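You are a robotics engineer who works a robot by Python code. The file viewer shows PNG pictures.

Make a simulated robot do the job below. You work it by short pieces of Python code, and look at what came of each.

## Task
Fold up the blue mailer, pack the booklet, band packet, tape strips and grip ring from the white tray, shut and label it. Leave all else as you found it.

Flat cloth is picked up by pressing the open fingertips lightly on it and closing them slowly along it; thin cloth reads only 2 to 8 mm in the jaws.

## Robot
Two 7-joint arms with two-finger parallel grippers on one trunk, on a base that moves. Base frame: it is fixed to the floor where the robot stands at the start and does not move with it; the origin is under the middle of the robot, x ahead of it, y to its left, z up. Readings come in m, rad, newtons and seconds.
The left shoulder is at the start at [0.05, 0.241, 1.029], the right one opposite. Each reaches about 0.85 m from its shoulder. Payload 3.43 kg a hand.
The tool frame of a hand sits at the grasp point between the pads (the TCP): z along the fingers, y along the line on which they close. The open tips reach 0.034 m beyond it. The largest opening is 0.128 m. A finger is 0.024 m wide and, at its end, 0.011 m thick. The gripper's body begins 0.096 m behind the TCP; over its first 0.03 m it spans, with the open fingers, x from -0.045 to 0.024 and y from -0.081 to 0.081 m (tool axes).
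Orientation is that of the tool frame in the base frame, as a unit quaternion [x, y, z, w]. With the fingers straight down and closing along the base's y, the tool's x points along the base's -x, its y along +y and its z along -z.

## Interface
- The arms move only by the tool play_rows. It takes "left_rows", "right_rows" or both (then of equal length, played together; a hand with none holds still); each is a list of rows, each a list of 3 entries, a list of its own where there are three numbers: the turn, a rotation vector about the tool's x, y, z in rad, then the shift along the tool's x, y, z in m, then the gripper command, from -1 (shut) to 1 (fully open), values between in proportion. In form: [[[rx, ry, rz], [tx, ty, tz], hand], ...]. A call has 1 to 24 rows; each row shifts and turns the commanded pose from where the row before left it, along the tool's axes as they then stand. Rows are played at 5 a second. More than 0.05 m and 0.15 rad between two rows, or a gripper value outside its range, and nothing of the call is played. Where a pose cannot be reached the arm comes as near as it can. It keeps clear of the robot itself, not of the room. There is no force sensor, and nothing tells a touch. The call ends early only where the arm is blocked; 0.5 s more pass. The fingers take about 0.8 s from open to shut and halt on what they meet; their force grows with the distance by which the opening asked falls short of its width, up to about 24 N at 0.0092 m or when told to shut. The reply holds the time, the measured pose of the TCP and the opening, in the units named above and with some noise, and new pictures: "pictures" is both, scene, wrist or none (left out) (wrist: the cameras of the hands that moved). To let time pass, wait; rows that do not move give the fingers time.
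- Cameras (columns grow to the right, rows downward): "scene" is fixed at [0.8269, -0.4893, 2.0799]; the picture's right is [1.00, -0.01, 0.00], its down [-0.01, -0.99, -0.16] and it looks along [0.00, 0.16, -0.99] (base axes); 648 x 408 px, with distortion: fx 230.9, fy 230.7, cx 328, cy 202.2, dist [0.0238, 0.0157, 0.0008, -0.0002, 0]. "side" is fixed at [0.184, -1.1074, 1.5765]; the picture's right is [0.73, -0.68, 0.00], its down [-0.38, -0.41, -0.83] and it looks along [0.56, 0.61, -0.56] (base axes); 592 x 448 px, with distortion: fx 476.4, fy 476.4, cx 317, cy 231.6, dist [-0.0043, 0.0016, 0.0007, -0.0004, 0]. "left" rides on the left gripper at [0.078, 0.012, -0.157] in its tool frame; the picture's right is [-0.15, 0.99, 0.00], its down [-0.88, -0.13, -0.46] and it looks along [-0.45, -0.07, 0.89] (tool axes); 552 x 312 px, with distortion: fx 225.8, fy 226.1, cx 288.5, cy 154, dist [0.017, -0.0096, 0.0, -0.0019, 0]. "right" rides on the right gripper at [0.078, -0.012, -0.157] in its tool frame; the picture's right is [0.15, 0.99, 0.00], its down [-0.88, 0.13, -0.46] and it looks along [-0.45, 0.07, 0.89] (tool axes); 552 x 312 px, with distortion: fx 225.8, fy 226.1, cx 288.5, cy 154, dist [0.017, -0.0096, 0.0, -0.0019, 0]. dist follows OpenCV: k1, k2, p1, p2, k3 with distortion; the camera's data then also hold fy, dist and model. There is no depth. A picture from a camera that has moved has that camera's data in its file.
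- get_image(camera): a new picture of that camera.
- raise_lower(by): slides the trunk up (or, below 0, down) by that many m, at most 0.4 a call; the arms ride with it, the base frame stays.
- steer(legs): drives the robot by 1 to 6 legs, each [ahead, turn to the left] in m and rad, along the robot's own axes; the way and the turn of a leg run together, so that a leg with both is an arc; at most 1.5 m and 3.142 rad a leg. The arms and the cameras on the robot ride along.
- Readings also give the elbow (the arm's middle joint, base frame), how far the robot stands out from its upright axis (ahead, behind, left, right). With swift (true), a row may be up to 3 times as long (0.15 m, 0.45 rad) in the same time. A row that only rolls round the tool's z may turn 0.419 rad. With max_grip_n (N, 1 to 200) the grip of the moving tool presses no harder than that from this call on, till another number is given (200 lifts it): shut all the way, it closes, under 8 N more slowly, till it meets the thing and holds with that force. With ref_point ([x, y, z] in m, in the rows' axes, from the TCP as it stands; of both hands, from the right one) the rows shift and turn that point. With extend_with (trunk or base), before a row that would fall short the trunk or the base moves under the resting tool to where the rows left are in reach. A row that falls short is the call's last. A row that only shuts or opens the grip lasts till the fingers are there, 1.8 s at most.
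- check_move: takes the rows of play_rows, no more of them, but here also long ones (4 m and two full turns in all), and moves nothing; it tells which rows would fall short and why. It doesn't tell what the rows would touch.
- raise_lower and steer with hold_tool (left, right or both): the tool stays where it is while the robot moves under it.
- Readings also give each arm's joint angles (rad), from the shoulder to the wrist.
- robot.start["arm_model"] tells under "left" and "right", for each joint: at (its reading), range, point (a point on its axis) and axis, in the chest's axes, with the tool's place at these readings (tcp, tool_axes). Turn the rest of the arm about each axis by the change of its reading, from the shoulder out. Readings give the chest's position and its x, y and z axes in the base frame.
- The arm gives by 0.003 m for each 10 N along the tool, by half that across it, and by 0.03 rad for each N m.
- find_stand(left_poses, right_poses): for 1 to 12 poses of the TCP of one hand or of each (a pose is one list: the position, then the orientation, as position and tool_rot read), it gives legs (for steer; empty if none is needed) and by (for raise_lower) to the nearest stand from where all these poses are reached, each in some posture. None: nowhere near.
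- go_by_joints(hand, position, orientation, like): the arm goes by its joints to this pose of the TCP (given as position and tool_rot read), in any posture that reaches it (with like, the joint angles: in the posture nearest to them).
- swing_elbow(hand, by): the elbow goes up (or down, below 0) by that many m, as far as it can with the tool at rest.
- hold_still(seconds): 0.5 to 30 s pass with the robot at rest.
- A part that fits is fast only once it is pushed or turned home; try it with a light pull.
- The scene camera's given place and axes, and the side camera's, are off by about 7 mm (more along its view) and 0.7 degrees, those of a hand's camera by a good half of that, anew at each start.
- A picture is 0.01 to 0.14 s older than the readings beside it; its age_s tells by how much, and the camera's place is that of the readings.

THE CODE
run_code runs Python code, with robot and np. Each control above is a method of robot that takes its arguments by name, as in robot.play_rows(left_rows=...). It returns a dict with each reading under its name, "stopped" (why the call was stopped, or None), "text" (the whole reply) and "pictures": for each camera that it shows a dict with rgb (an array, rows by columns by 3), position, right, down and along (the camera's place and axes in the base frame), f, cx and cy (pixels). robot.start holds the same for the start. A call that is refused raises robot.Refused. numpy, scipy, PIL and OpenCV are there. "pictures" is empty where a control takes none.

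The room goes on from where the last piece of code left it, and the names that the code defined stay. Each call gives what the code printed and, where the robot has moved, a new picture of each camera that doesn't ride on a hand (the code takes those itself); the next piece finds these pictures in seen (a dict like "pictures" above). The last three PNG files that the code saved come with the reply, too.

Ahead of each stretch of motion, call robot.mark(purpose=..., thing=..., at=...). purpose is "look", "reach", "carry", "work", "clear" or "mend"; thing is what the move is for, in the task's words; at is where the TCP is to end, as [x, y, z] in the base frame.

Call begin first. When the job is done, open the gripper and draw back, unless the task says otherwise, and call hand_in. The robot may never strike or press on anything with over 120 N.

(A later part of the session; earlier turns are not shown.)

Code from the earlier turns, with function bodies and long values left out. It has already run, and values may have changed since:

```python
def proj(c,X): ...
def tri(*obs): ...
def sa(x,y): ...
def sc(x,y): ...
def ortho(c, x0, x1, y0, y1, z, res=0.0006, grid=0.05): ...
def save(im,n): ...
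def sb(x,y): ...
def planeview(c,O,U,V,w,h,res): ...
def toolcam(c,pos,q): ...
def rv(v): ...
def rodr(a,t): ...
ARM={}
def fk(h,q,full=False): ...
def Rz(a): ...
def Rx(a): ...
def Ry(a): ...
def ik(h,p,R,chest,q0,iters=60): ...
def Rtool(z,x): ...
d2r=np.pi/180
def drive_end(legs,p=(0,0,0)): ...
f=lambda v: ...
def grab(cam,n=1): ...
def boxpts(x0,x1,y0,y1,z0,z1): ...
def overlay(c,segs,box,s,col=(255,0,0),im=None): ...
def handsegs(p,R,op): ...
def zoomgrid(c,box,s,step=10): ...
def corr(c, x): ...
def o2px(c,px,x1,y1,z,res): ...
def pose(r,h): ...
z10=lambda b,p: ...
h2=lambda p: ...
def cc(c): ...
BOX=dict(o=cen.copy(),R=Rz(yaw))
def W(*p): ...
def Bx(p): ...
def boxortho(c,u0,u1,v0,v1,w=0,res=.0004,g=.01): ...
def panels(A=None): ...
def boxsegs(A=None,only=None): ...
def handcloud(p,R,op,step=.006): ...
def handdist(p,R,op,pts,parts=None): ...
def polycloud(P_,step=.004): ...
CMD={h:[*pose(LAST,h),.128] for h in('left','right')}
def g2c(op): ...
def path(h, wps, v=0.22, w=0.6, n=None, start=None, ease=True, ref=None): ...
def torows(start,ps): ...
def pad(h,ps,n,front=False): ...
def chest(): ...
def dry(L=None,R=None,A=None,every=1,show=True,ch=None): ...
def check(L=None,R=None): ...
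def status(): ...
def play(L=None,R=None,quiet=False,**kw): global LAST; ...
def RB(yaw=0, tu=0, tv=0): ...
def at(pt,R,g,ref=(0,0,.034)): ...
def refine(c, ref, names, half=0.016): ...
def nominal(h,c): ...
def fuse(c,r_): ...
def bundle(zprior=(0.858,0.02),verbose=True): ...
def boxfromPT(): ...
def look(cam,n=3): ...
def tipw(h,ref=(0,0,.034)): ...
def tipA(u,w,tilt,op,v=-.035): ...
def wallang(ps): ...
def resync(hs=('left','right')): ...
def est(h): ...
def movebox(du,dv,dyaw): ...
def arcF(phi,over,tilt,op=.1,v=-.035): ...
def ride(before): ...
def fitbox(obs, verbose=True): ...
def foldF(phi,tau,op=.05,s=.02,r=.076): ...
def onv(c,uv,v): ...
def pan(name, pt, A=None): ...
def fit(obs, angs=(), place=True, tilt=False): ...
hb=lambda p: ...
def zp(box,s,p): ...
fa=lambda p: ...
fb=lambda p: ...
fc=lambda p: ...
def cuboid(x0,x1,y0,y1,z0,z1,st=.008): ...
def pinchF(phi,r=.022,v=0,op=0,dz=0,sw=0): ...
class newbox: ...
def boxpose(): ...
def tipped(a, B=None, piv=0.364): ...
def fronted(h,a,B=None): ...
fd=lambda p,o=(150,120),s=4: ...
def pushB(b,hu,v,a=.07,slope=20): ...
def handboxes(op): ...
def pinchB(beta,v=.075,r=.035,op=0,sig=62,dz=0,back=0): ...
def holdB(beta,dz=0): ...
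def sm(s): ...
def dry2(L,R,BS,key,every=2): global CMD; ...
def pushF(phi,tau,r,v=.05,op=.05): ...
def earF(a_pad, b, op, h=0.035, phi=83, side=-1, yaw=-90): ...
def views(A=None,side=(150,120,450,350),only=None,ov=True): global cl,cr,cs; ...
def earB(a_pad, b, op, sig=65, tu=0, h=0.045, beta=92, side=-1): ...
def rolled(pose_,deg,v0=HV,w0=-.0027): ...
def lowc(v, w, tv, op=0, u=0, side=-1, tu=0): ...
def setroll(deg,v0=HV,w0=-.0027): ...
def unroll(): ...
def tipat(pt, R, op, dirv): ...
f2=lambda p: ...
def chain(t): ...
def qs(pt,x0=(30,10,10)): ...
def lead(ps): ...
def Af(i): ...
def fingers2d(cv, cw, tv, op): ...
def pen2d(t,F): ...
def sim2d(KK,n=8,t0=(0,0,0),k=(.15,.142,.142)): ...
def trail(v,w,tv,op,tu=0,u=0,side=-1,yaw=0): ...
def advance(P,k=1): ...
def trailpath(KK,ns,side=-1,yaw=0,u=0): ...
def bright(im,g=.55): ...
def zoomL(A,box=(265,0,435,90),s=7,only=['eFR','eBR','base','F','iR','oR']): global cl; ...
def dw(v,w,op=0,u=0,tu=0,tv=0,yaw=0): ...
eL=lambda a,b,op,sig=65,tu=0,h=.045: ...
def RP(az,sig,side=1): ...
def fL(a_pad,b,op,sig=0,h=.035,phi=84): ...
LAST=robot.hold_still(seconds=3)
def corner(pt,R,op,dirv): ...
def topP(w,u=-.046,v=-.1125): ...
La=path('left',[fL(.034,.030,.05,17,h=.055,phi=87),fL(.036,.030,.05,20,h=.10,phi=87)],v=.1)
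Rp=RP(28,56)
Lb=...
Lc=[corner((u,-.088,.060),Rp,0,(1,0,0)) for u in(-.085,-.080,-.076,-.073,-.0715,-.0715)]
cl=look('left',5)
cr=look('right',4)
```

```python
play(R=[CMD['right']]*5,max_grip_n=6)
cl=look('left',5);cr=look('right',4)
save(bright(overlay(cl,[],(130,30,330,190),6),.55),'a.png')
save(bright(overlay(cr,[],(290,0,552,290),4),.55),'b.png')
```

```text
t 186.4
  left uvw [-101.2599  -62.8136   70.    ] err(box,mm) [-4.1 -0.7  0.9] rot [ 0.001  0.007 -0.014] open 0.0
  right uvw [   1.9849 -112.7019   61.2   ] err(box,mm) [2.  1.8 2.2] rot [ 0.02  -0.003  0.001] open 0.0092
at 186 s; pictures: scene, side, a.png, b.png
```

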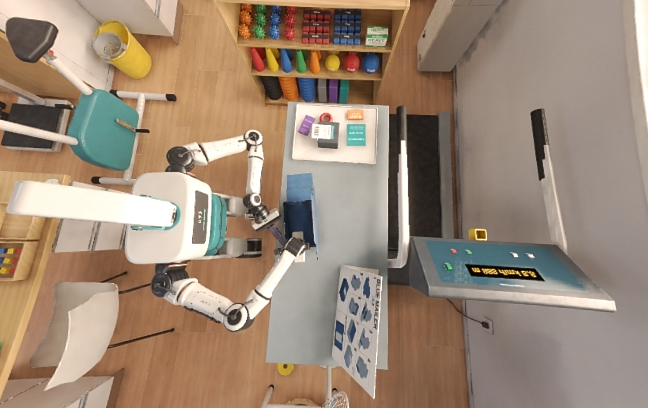

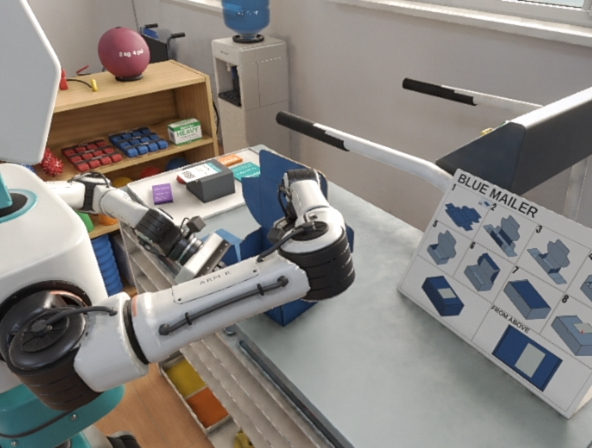

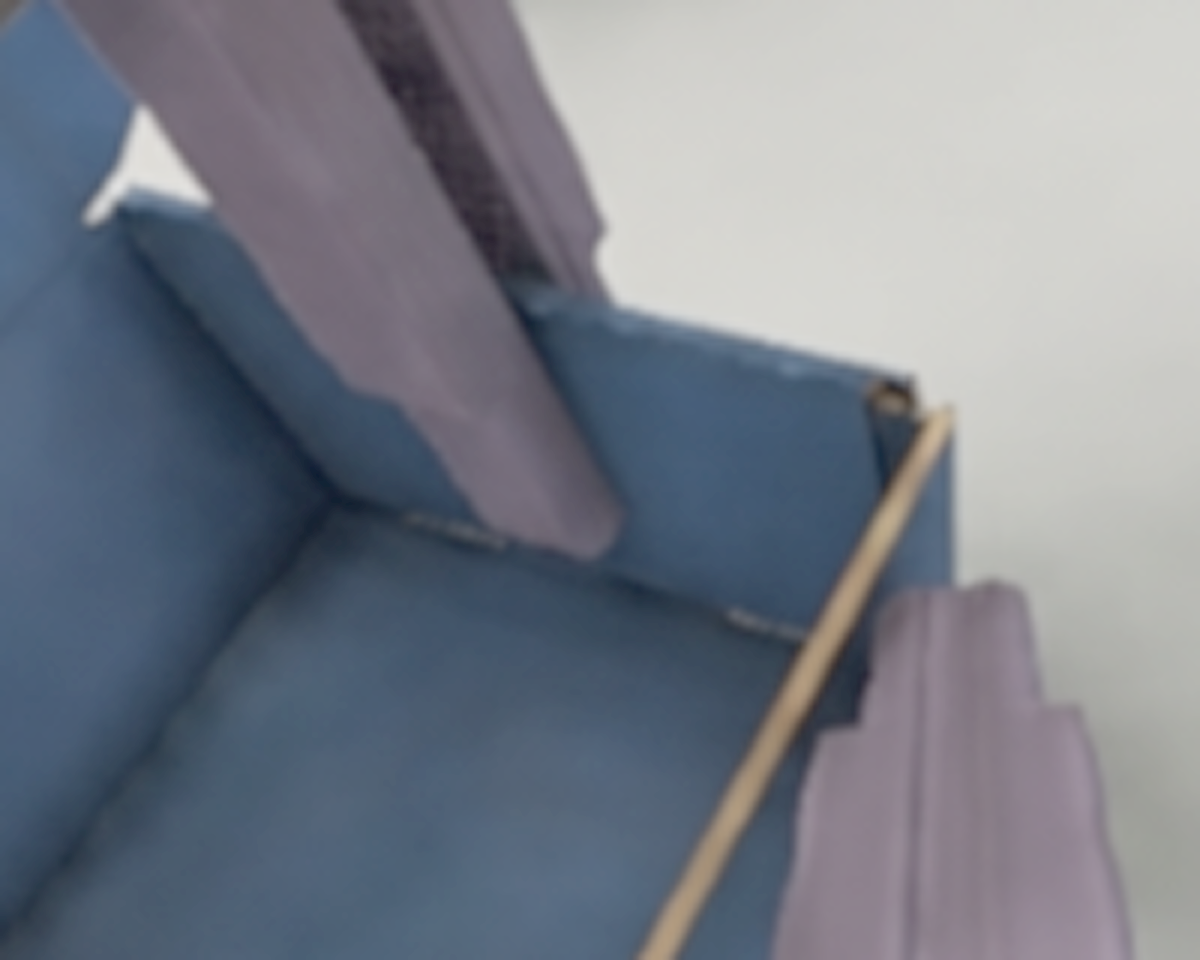

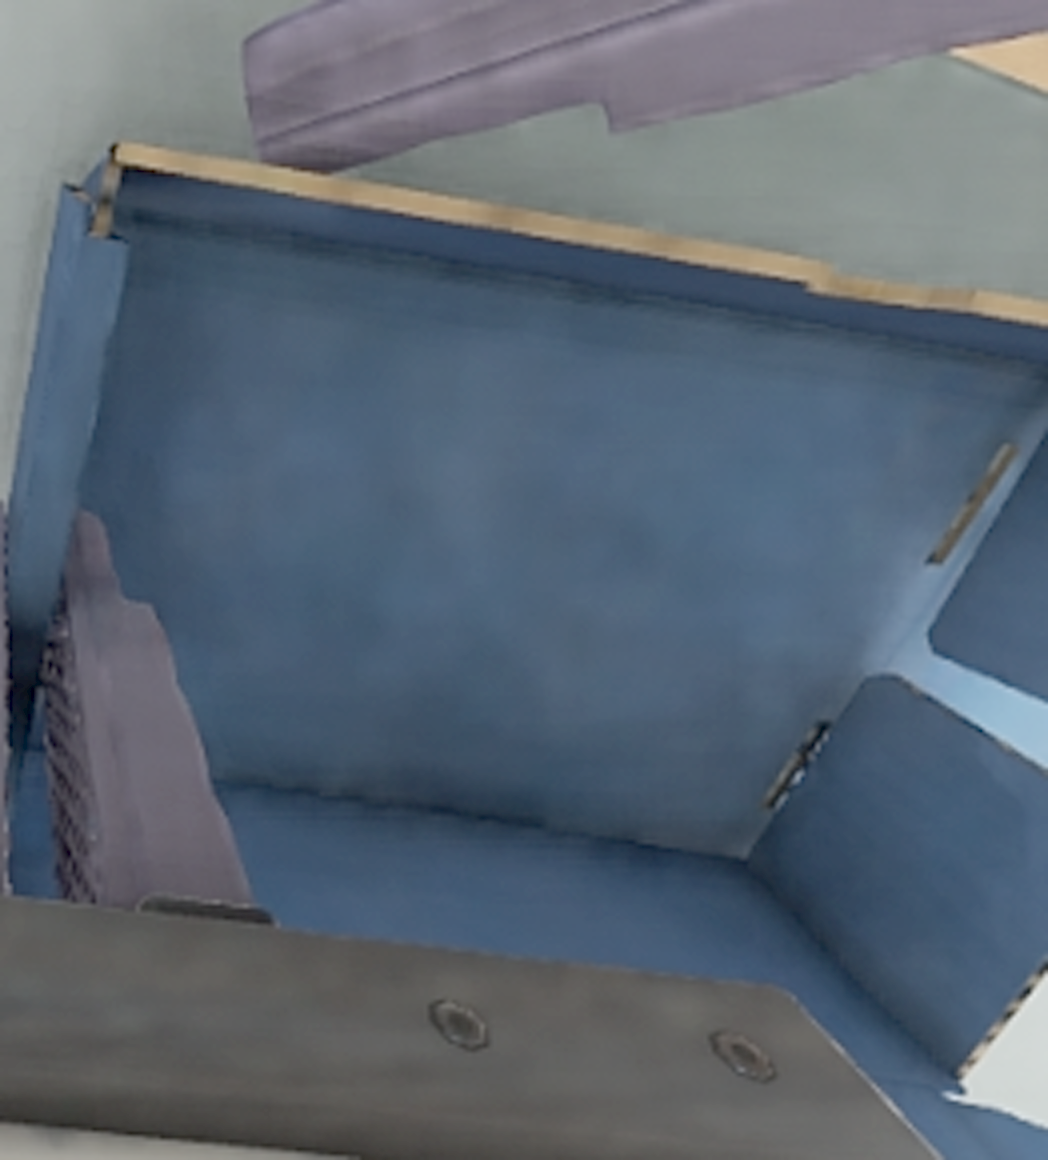

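```python
print(LAST['text'])
print(ARM['left']['rng'].T)
p,R=est('left');print('est',Bx(p)*1e3,'cmd',Bx(CMD['left'][0])*1e3)
print(np.round(lead([p,R,0])*1e3,1))
zr=lambda q:zp((290,0),4,q);zl=lambda q:zp((130,30),6,q)
for nm,a,b in[('front wall top right',(116,152),(945,412)),('side wall top front outer',(66,186),(914,378))]:
    X,e=tri((cr,zr(a)),(cl,zl(b)));print(nm,Bx(X)*1e3,e)
X,e=tri((cr,zr((247,42))),(cl,zl((1010,584))));print('fingertip',Bx(X)*1e3,e)
```

```text
time: 186.4
left_position: [0.5796, -0.4814, 0.9323]
left_tool_rot: [0.774, -0.426, 0.408, 0.228]
left_opening: 0.0
left_joint angles: [1.073, 0.52, -1.415, 2.164, -2.555, 0.908, 0.71]
left_elbow: [0.4526, -0.0186, 1.0286]
right_position: [0.6868, -0.5221, 0.9235]
right_tool_rot: [-0.044, 0.999, -0.016, 0.003]
right_opening: 0.0092
right_joint angles: [1.772, 0.443, -1.866, 1.457, -1.388, 1.41, -2.232]
right_elbow: [0.5091, -0.7524, 1.2112]
right joints allow a turn about the tool's z of: [5.411, -0.698]
trunk travel left (down, up): [-0.33, 0.071]
robot x, y, heading: [0.1675, -0.4051, 0.024]
stands out: [0.565, 0.28, 0.438, 0.427]
chest position: [0.1669, -0.4034, 1.1595]
chest axes: [[0.9997, 0.0248, 0.0005], [-0.0248, 0.9997, 0.0001], [-0.0005, -0.0001, 1.0]]
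[[-1.1519 -0.4014 -2.5656  0.0349 -2.8623 -2.0071 -3.002 ]
 [ 2.9671  2.5656  2.5656  2.5133  2.8623  2.0071  3.002 ]]
est [-100.6867  -63.129    70.7305] cmd [-97.1544 -62.1167  69.0641]
[[ -81.7  -77.4   41.6]
 [-100.4  -87.    41.7]
 [ -75.4  -89.3   61.5]
 [ -94.1  -99.    61.6]]
front wall top right [ -78.0132 -113.1855   74.7375] [0.0001486185515136892, 0.0001486185515138577]
side wall top front outer [ -71.8578 -118.7358   74.2323] [0.0012448859714297767, 0.0012448859714298554]
fingertip [-94.0894 -96.367   62.4649] [0.0005750587822644476, 0.0005750587822642682]
at 186 s; pictures: none, as the robot has not moved
```

```python
Lc=[corner((u,-.088,.060),Rp,0,(1,0,0)) for u in(-.0695,-.0675,-.0675)]
play(L=Lc)
cl=look('left',5);cr=look('right',4)
save(bright(overlay(cl,[],(130,30,330,190),6),.55),'a.png')
save(bright(overlay(cr,[],(290,0,552,290),4),.55),'b.png')
```

```text
t 187.1
  left uvw [-98.8304 -63.7289  69.7   ] err(box,mm) [-5.7 -1.6  0.6] rot [-0.001  0.008 -0.015] open 0.0
  right uvw [   3.6648 -114.1538   62.5   ] err(box,mm) [3.7 0.4 3.5] rot [ 0.021 -0.007  0.003] open 0.0092
at 187 s; pictures: scene, side, a.png, b.png
```

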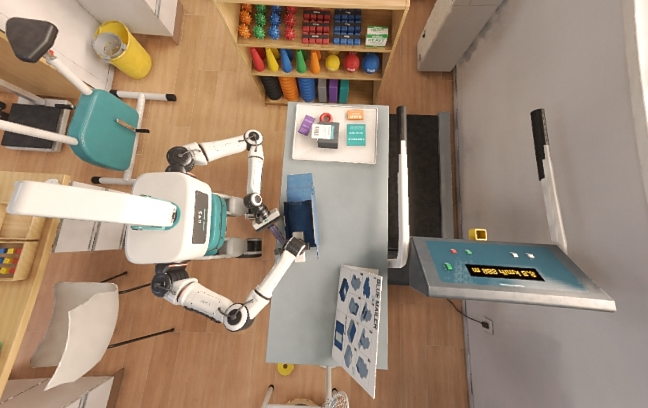

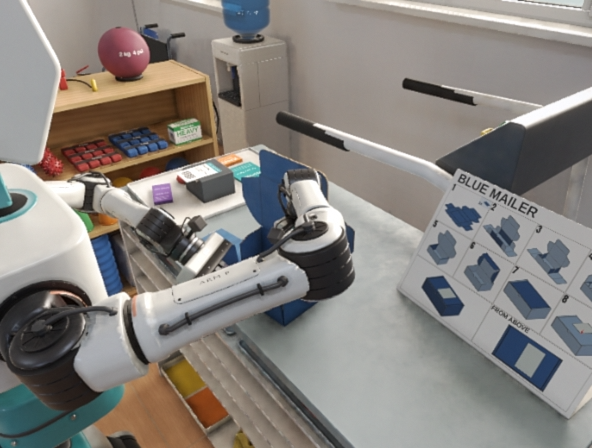

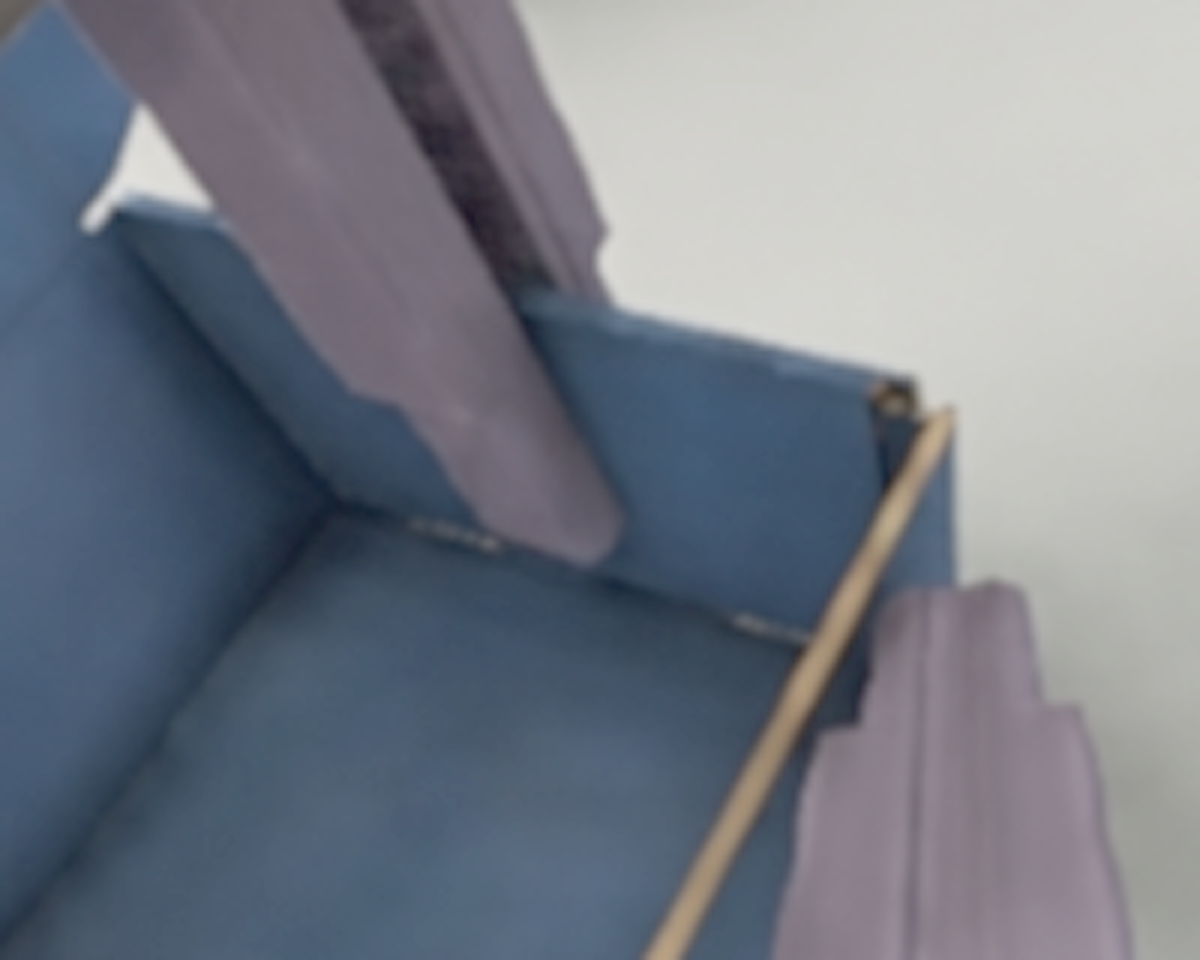

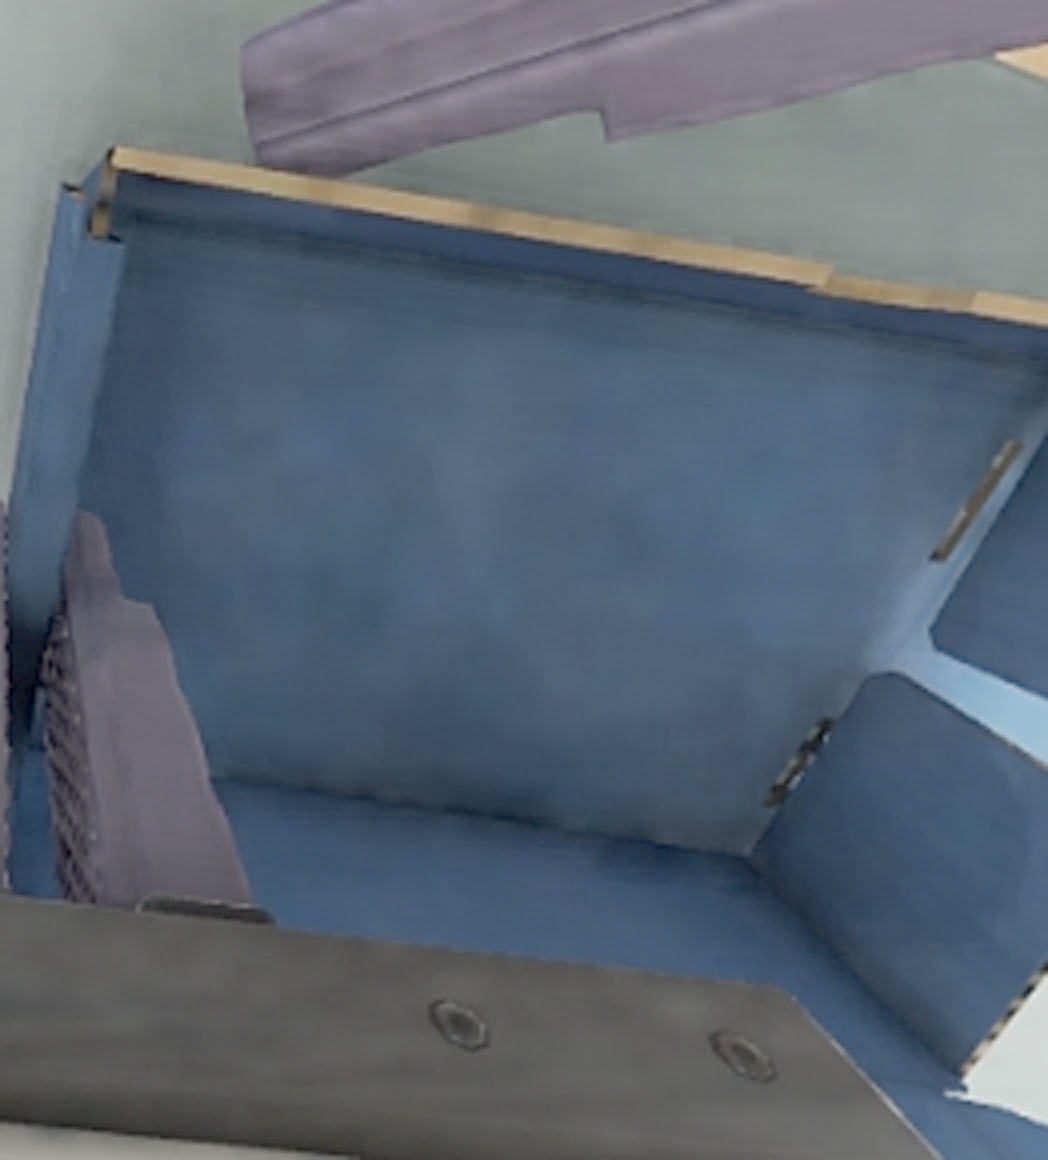

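```python
def topP(w,u=-.044,v=-.1125): return at((u,v,w),Rp,0,(-.012,0,.034))
Ld=path('left',[corner((-.079,-.088,.066),Rp,0,(1,0,0)),corner((-.079,-.094,.100),Rp,0,(1,0,0)),topP(.091,-.056,-.11),topP(.081)],v=.08)
dry(L=Ld,A={'F':86})
robot.mark(purpose='reach',thing='blue mailer, top of the right wall',at=list(Ld[-1][0]))
play(L=Ld,R=[CMD['right']],max_grip_n=10)
cl=look('left',5);cr=look('right',4)
save(bright(overlay(cl,[],(130,60,380,260),5),.55),'a.png')
save(bright(overlay(cr,[],(240,0,460,220),5),.55),'b.png')
```

```text
0 | l ik 0/0.00 mg0.28(j5) z48 card298 F:1 | hh 68
 1 | l ik 0/0.00 mg0.31(j5) z59 card305 F:0 | hh 67
 2 | l ik 0/0.00 mg0.31(j4) z76 card317 F:5 | hh 67
 3 | l ik 0/0.00 mg0.32(j4) z85 card316 F:8 | hh 65
 4 | l ik 0/0.00 mg0.37(j4) z90 card303 F:12 iR:18 sR:18 | hh 52
 5 | l ik 0/0.00 mg0.44(j5) z93 card288 sR:14 iR:14 oR:15 | hh 36
 6 | l ik 0/0.00 mg0.46(j5) z92 card277 sR:13 iR:13 oR:13 | hh 25
 7 | l ik 0/0.00 mg0.46(j5) z83 card266 sR:4 iR:4 oR:4 | hh 16
t 189.8
  left uvw [-53.4995 -92.8907 111.4   ] err(box,mm) [0.6 0.6 1.4] rot [ 0.003 -0.    -0.   ] open 0.0
  right uvw [   2.1145 -113.5163   63.5   ] err(box,mm) [2.1 1.  4.5] rot [ 0.022 -0.003 -0.003] open 0.0092
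at 190 s; pictures: scene, side, a.png, b.png
```

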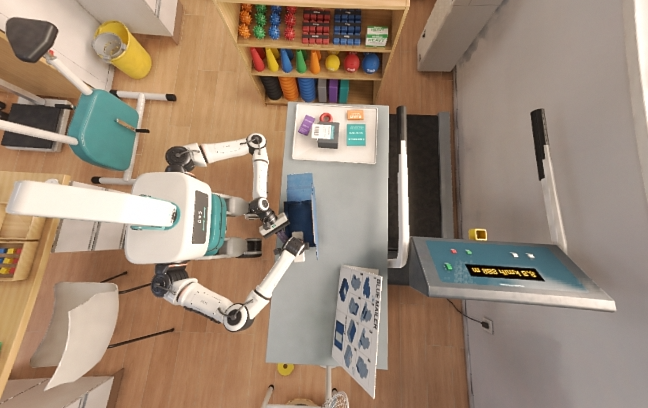

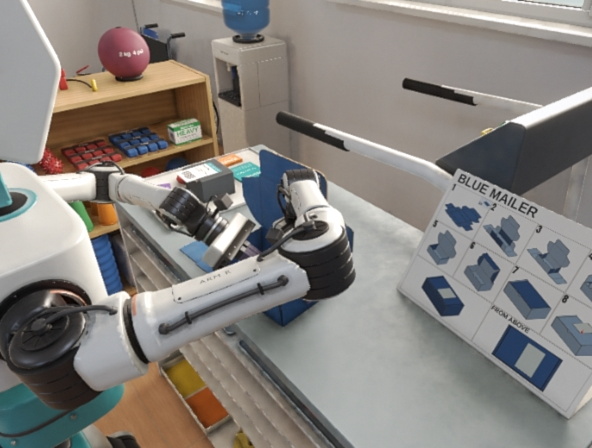

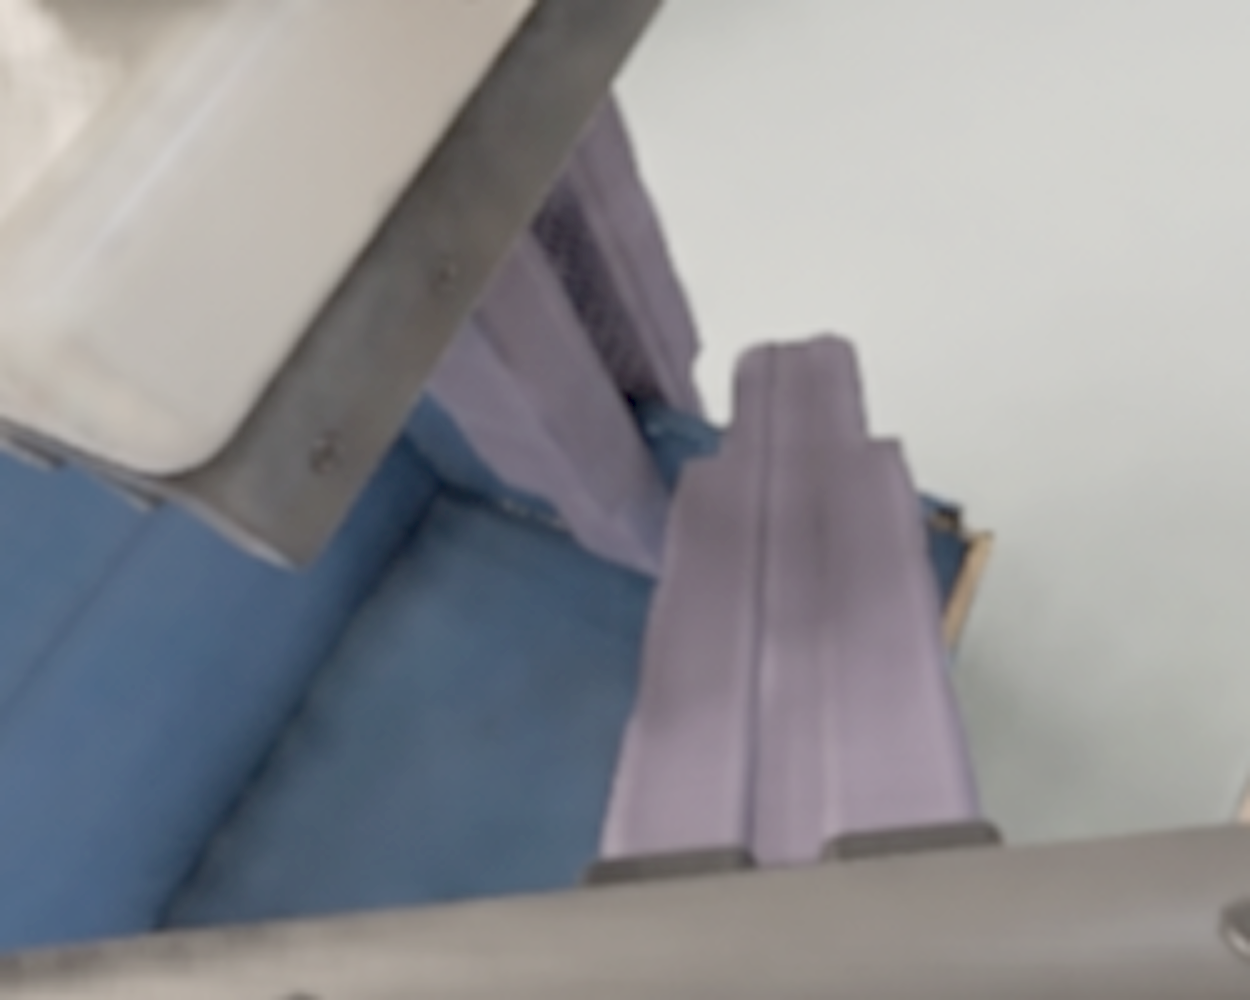

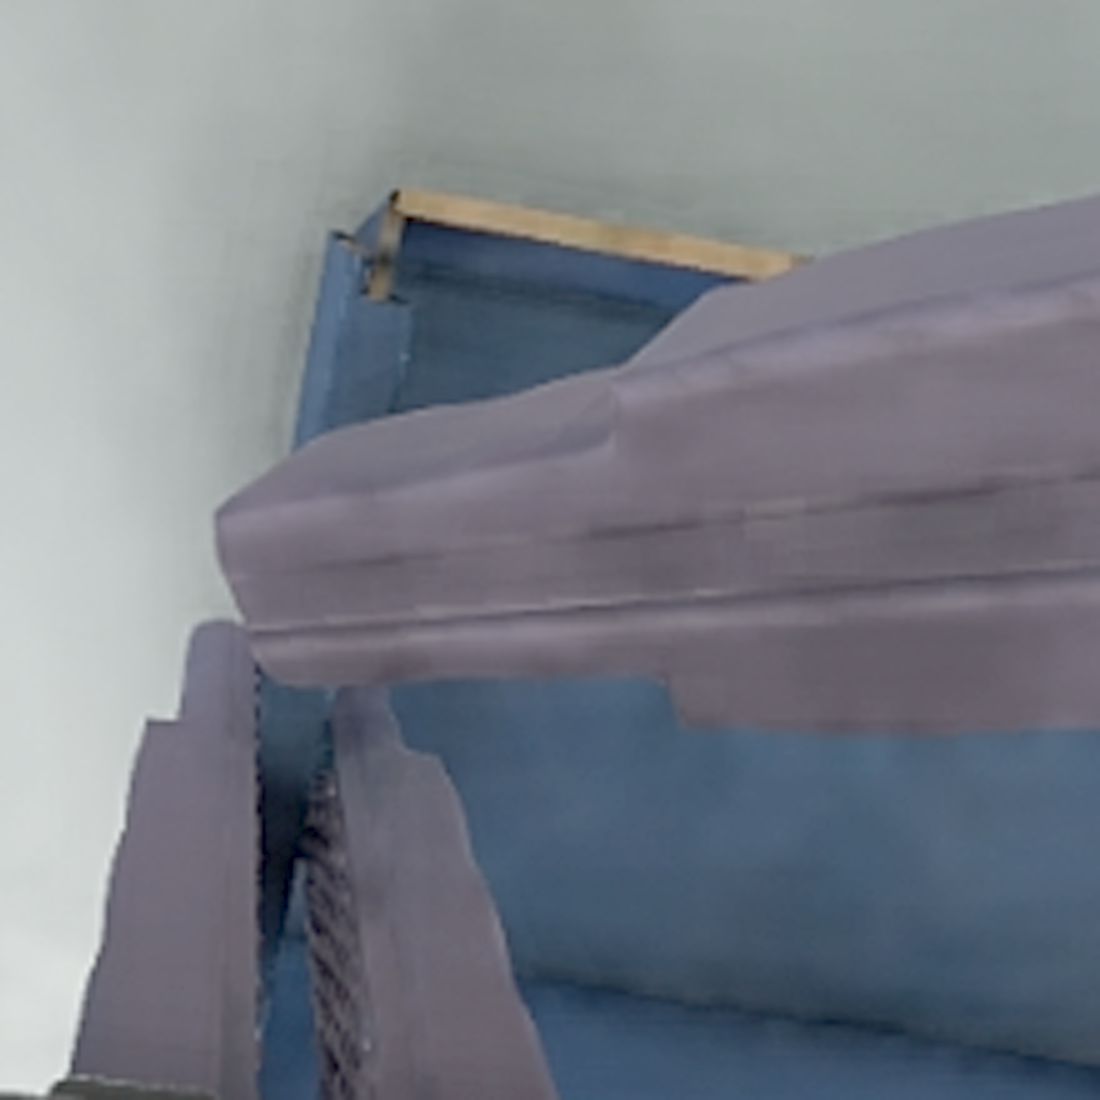

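```python
crA=look('right',8);clA=look('left',6)
Lp=[topP(w) for w in(.078,.075,.0725,.070,.068,.068,.068)]
robot.mark(purpose='work',thing='blue mailer, press right wall top down to seat its tabs',at=list(Lp[-1][0]))
play(L=Lp)
crB=look('right',8);clB=look('left',6)
bx=(290,30,340,90)
save(np.hstack([bright(overlay(c,[],bx,12),.55) for c in(crA,crB)]),'a.png')
save(np.vstack([bright(overlay(c,[],(205,135,345,195),9),.55) for c in(clA,clB)]),'b.png')
print(tipw('left',(-.012,0,.034)))
```

```text
t 191.3
  left uvw [-54.4359 -94.4149 106.8   ] err(box,mm) [-0.4 -0.9  9.8] rot [-0.012 -0.016 -0.003] open 0.0
  right uvw [   2.0148 -113.5075   63.5   ] err(box,mm) [2.  1.  4.5] rot [ 0.022 -0.003 -0.003] open 0.0092
[ -43.9903 -113.7881   78.2419]
at 191 s; pictures: scene, side, a.png, b.png
```

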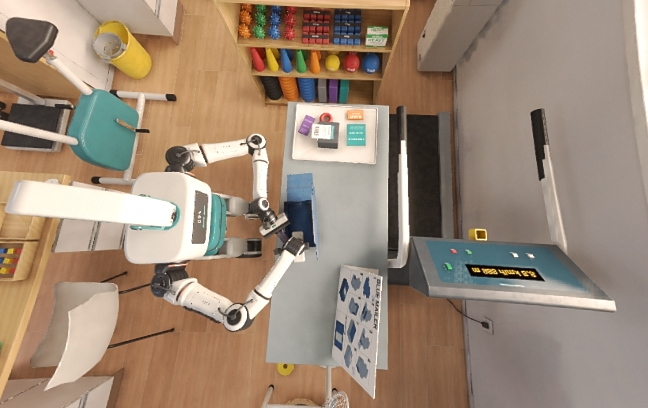

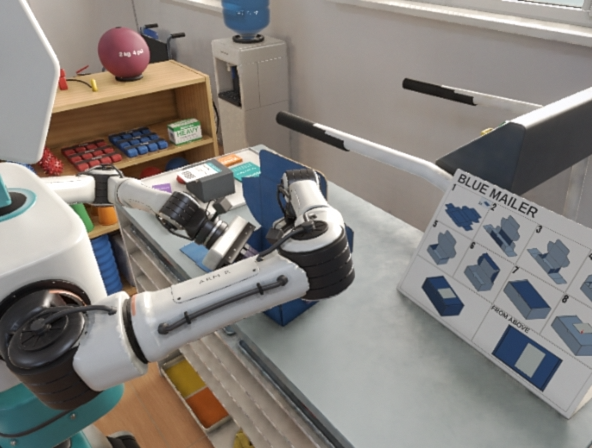

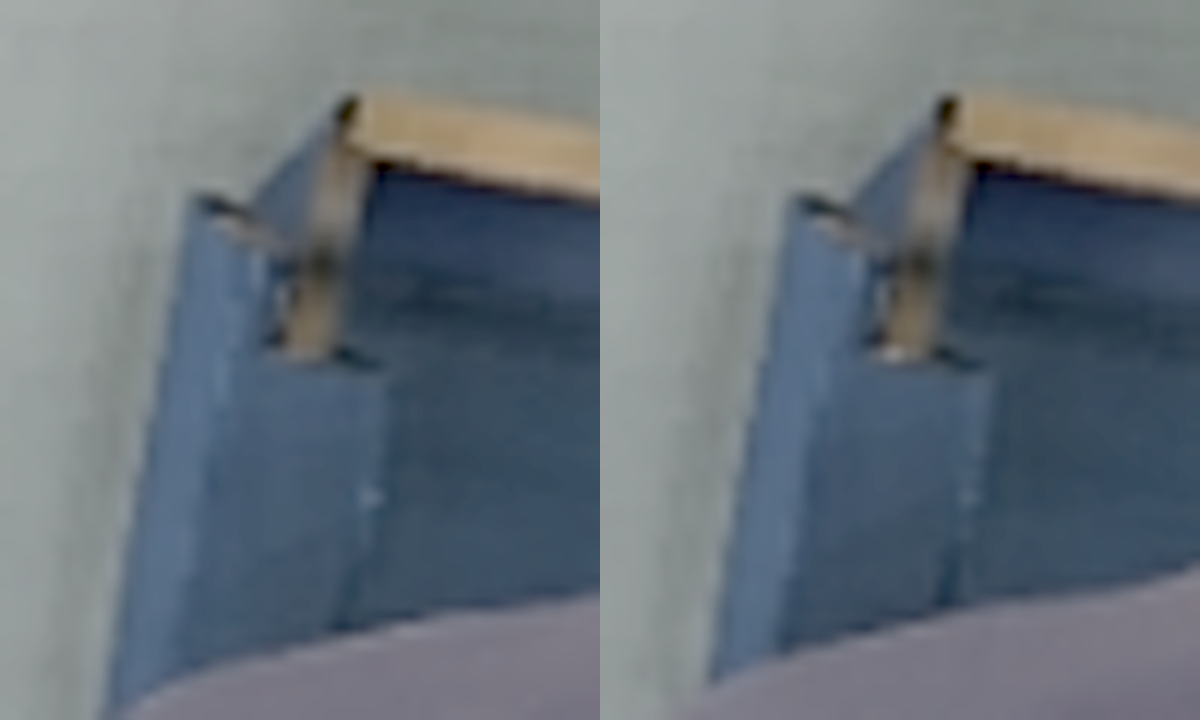

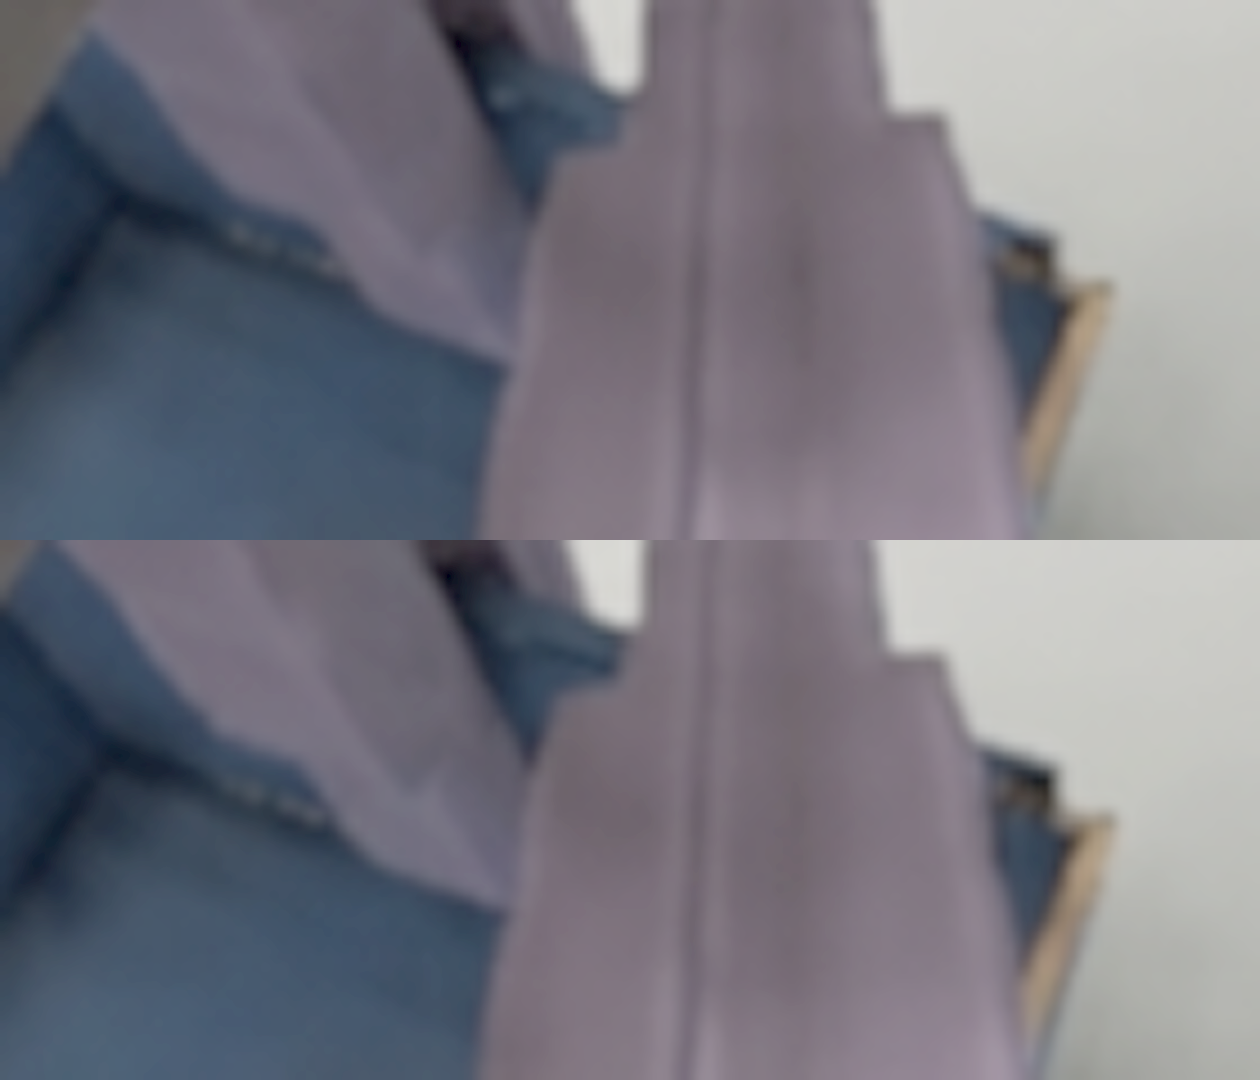

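```python
robot.mark(purpose='work',thing='blue mailer, check that the right wall tabs hold',at=list(dw(-.1140,.029)[0]))
S=[dw(-.1150,.027,.022,tv=-2),dw(-.1140,.029,.022,tv=-1),dw(-.1140,.029,.022),dw(-.1140,.029,.022)]
play(R=S)
crC=look('right',6);clC=look('left',6)
play(L=[topP(w) for w in(.072,.077,.083,.088)])
crD=look('right',6);clD=look('left',6)
bx=(270,20,370,170)
save(np.hstack([bright(overlay(c,[],bx,5),.55) for c in(crB,crC,crD)]),'a.png')
save(np.vstack([bright(overlay(c,[],(195,130,345,195),7),.55) for c in(clB,clC,clD)]),'b.png')
```

```text
t 193.0
  left uvw [-54.4708 -94.8133 106.8   ] err(box,mm) [-0.4 -1.3  9.8] rot [-0.012 -0.017 -0.004] open 0.0
  right uvw [  -0.7185 -113.7703   62.6   ] err(box,mm) [-0.7  0.2 -0.4] rot [0.004 0.002 0.005] open 0.022
t 194.2
  left uvw [-52.9666 -92.5358 119.    ] err(box,mm) [1.1 1.  2. ] rot [0.004 0.    0.003] open 0.0
  right uvw [   0.2466 -115.3605   61.9   ] err(box,mm) [ 0.2 -1.4 -1.1] rot [0.004 0.002 0.005] open 0.0221
at 194 s; pictures: scene, side, a.png, b.png
```

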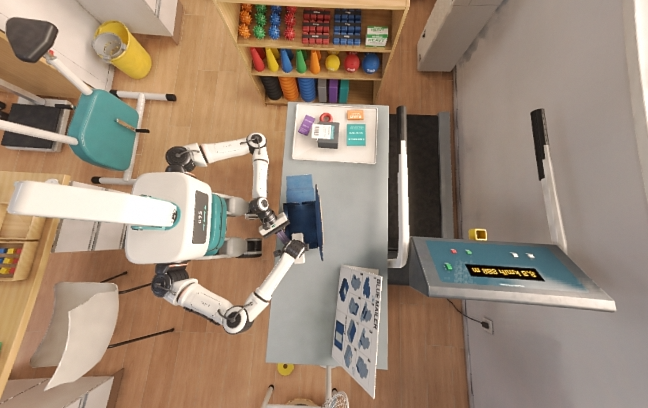

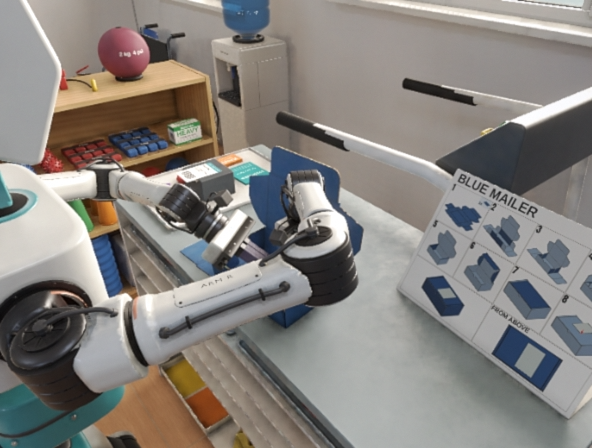

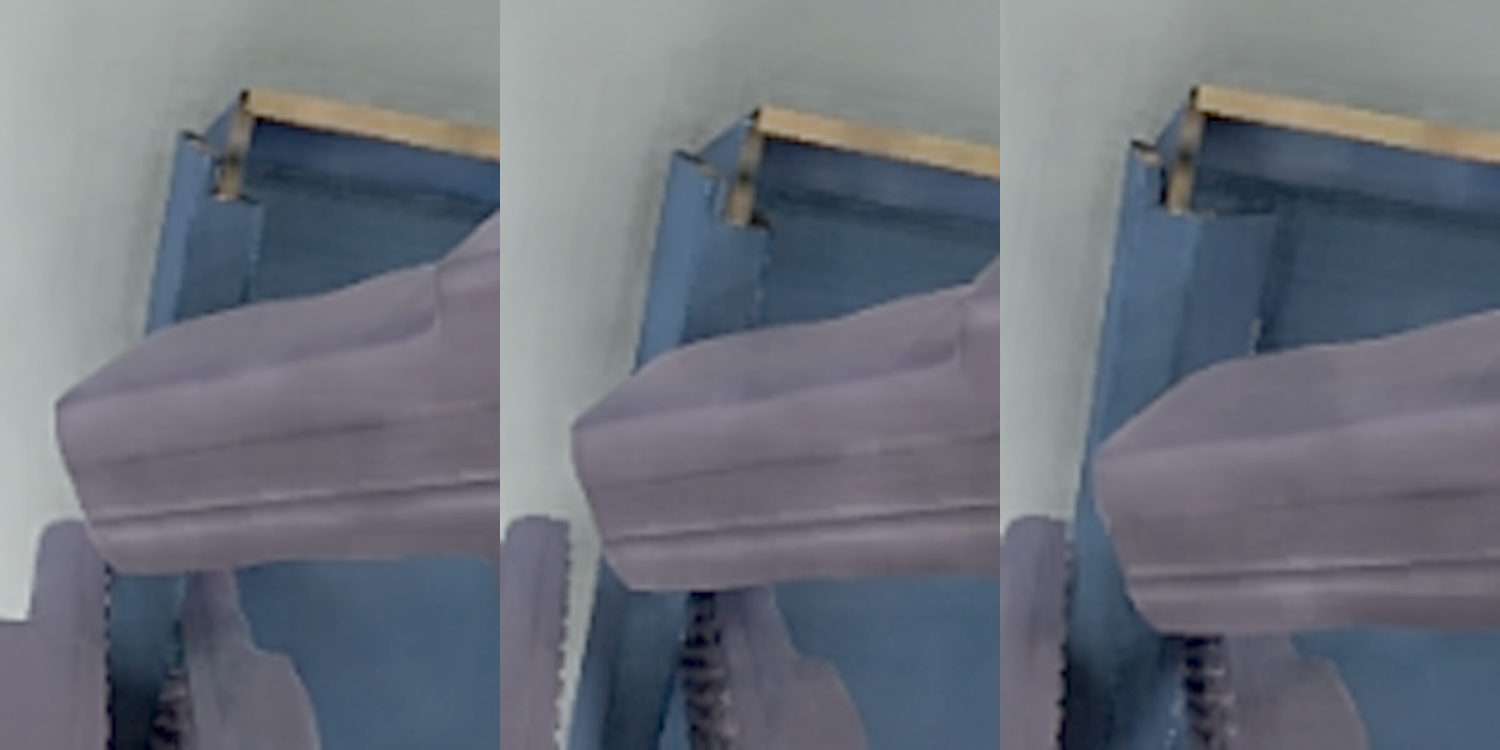

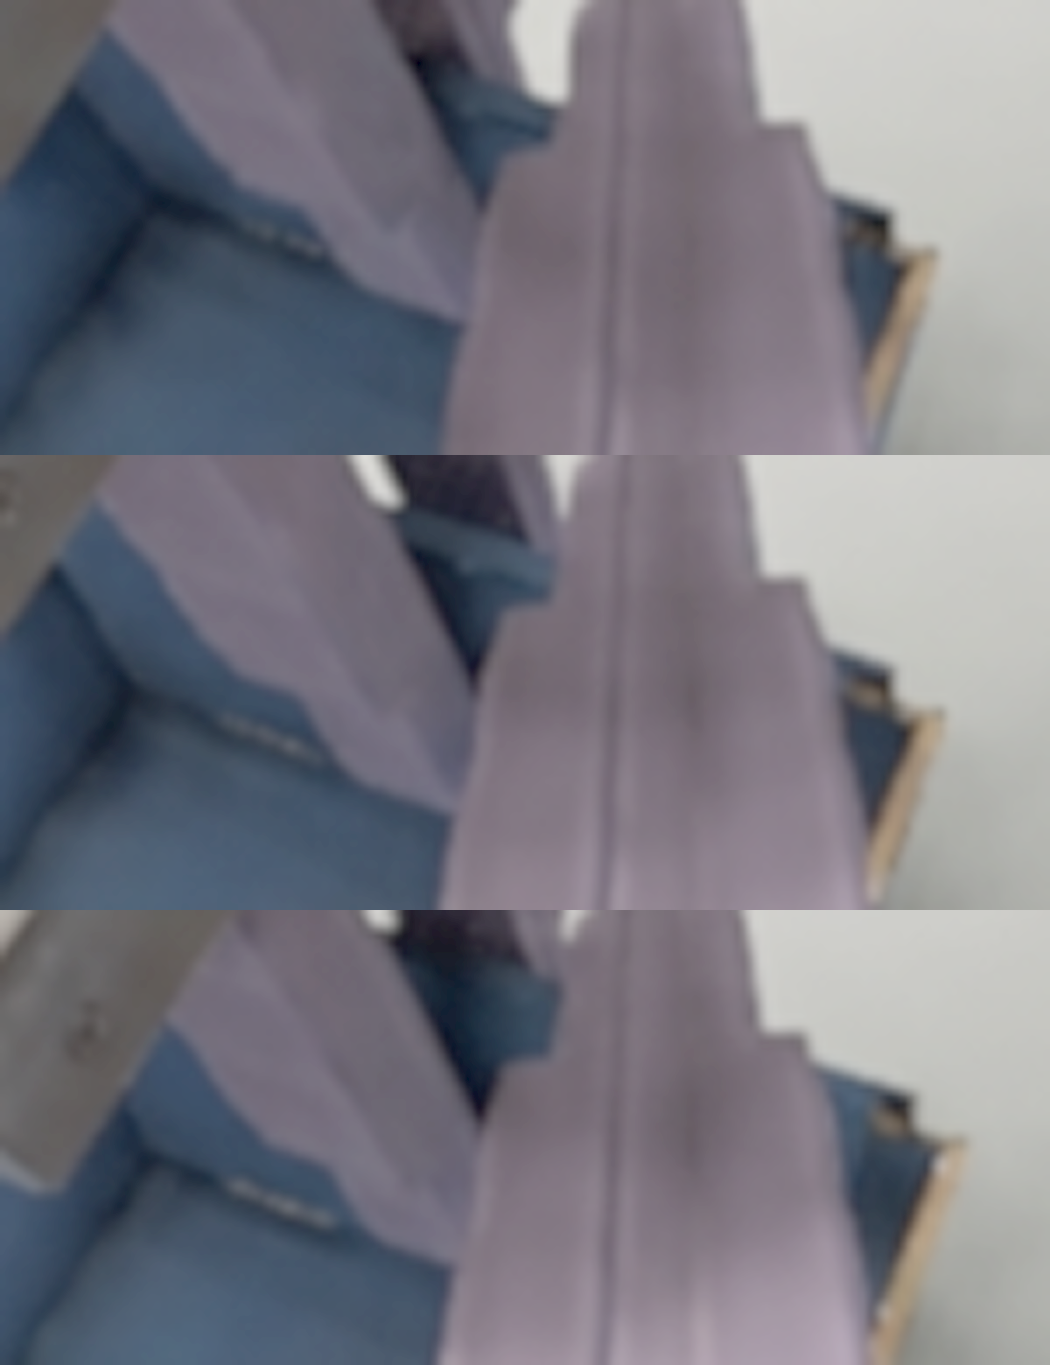

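```python
for sgn in(1,-1):
    R_=Rp@Rz(sgn*14*d2r);e=BOX['R'].T@R_[:,1];e=e*np.sign(e[0]);print(sgn,e)
    if e[2]<0: Rq=R_;eq=e
def topQ(w,u=-.044,v=-.1115): return at((u,v,w),Rq,0,(-.012,0,.034))
S=[dw(-.1145,.027,.022,tv=-.5),dw(-.1150,.025,0,tv=-1),dw(-.1152,.025,0,tv=-1),dw(-.1152,.026,0,tv=-1),dw(-.1152,.026,0,tv=-1),dw(-.1152,.026,0,tv=-1),dw(-.1152,.026,0,tv=-1)]
Lq=path('left',[topQ(.088)],n=4,ref=(-.012,0,.034))
print(handdist(*topQ(.075),handcloud(*S[-1])),check(L=Lq+[topQ(.066)],R=S))
robot.mark(purpose='mend',thing='blue mailer, seat the right wall tabs',at=list(topQ(.075)[0]))
play(R=S,L=Lq,max_grip_n=8)
crA=look('right',6);clA=look('left',6)
save(bright(overlay(crA,[],(240,0,460,220),5),.55),'a.png')
save(bright(overlay(clA,[],(130,60,380,260),5),.55),'b.png')
```

```text
1 [0.9202 0.3361 0.2006]
-1 [ 0.7932  0.575  -0.2006]
0.01262712156565303 every row is in reach
t 195.8
  left uvw [-51.6965 -90.6393 118.8   ] err(box,mm) [-0.1  0.4  2.1] rot [ 0.003 -0.002 -0.004] open 0.0
  right uvw [   0.9614 -115.2222   59.1   ] err(box,mm) [ 1.  -0.6 -0.9] rot [ 0.009  0.003 -0.001] open 0.0111
at 196 s; pictures: scene, side, a.png, b.png
```

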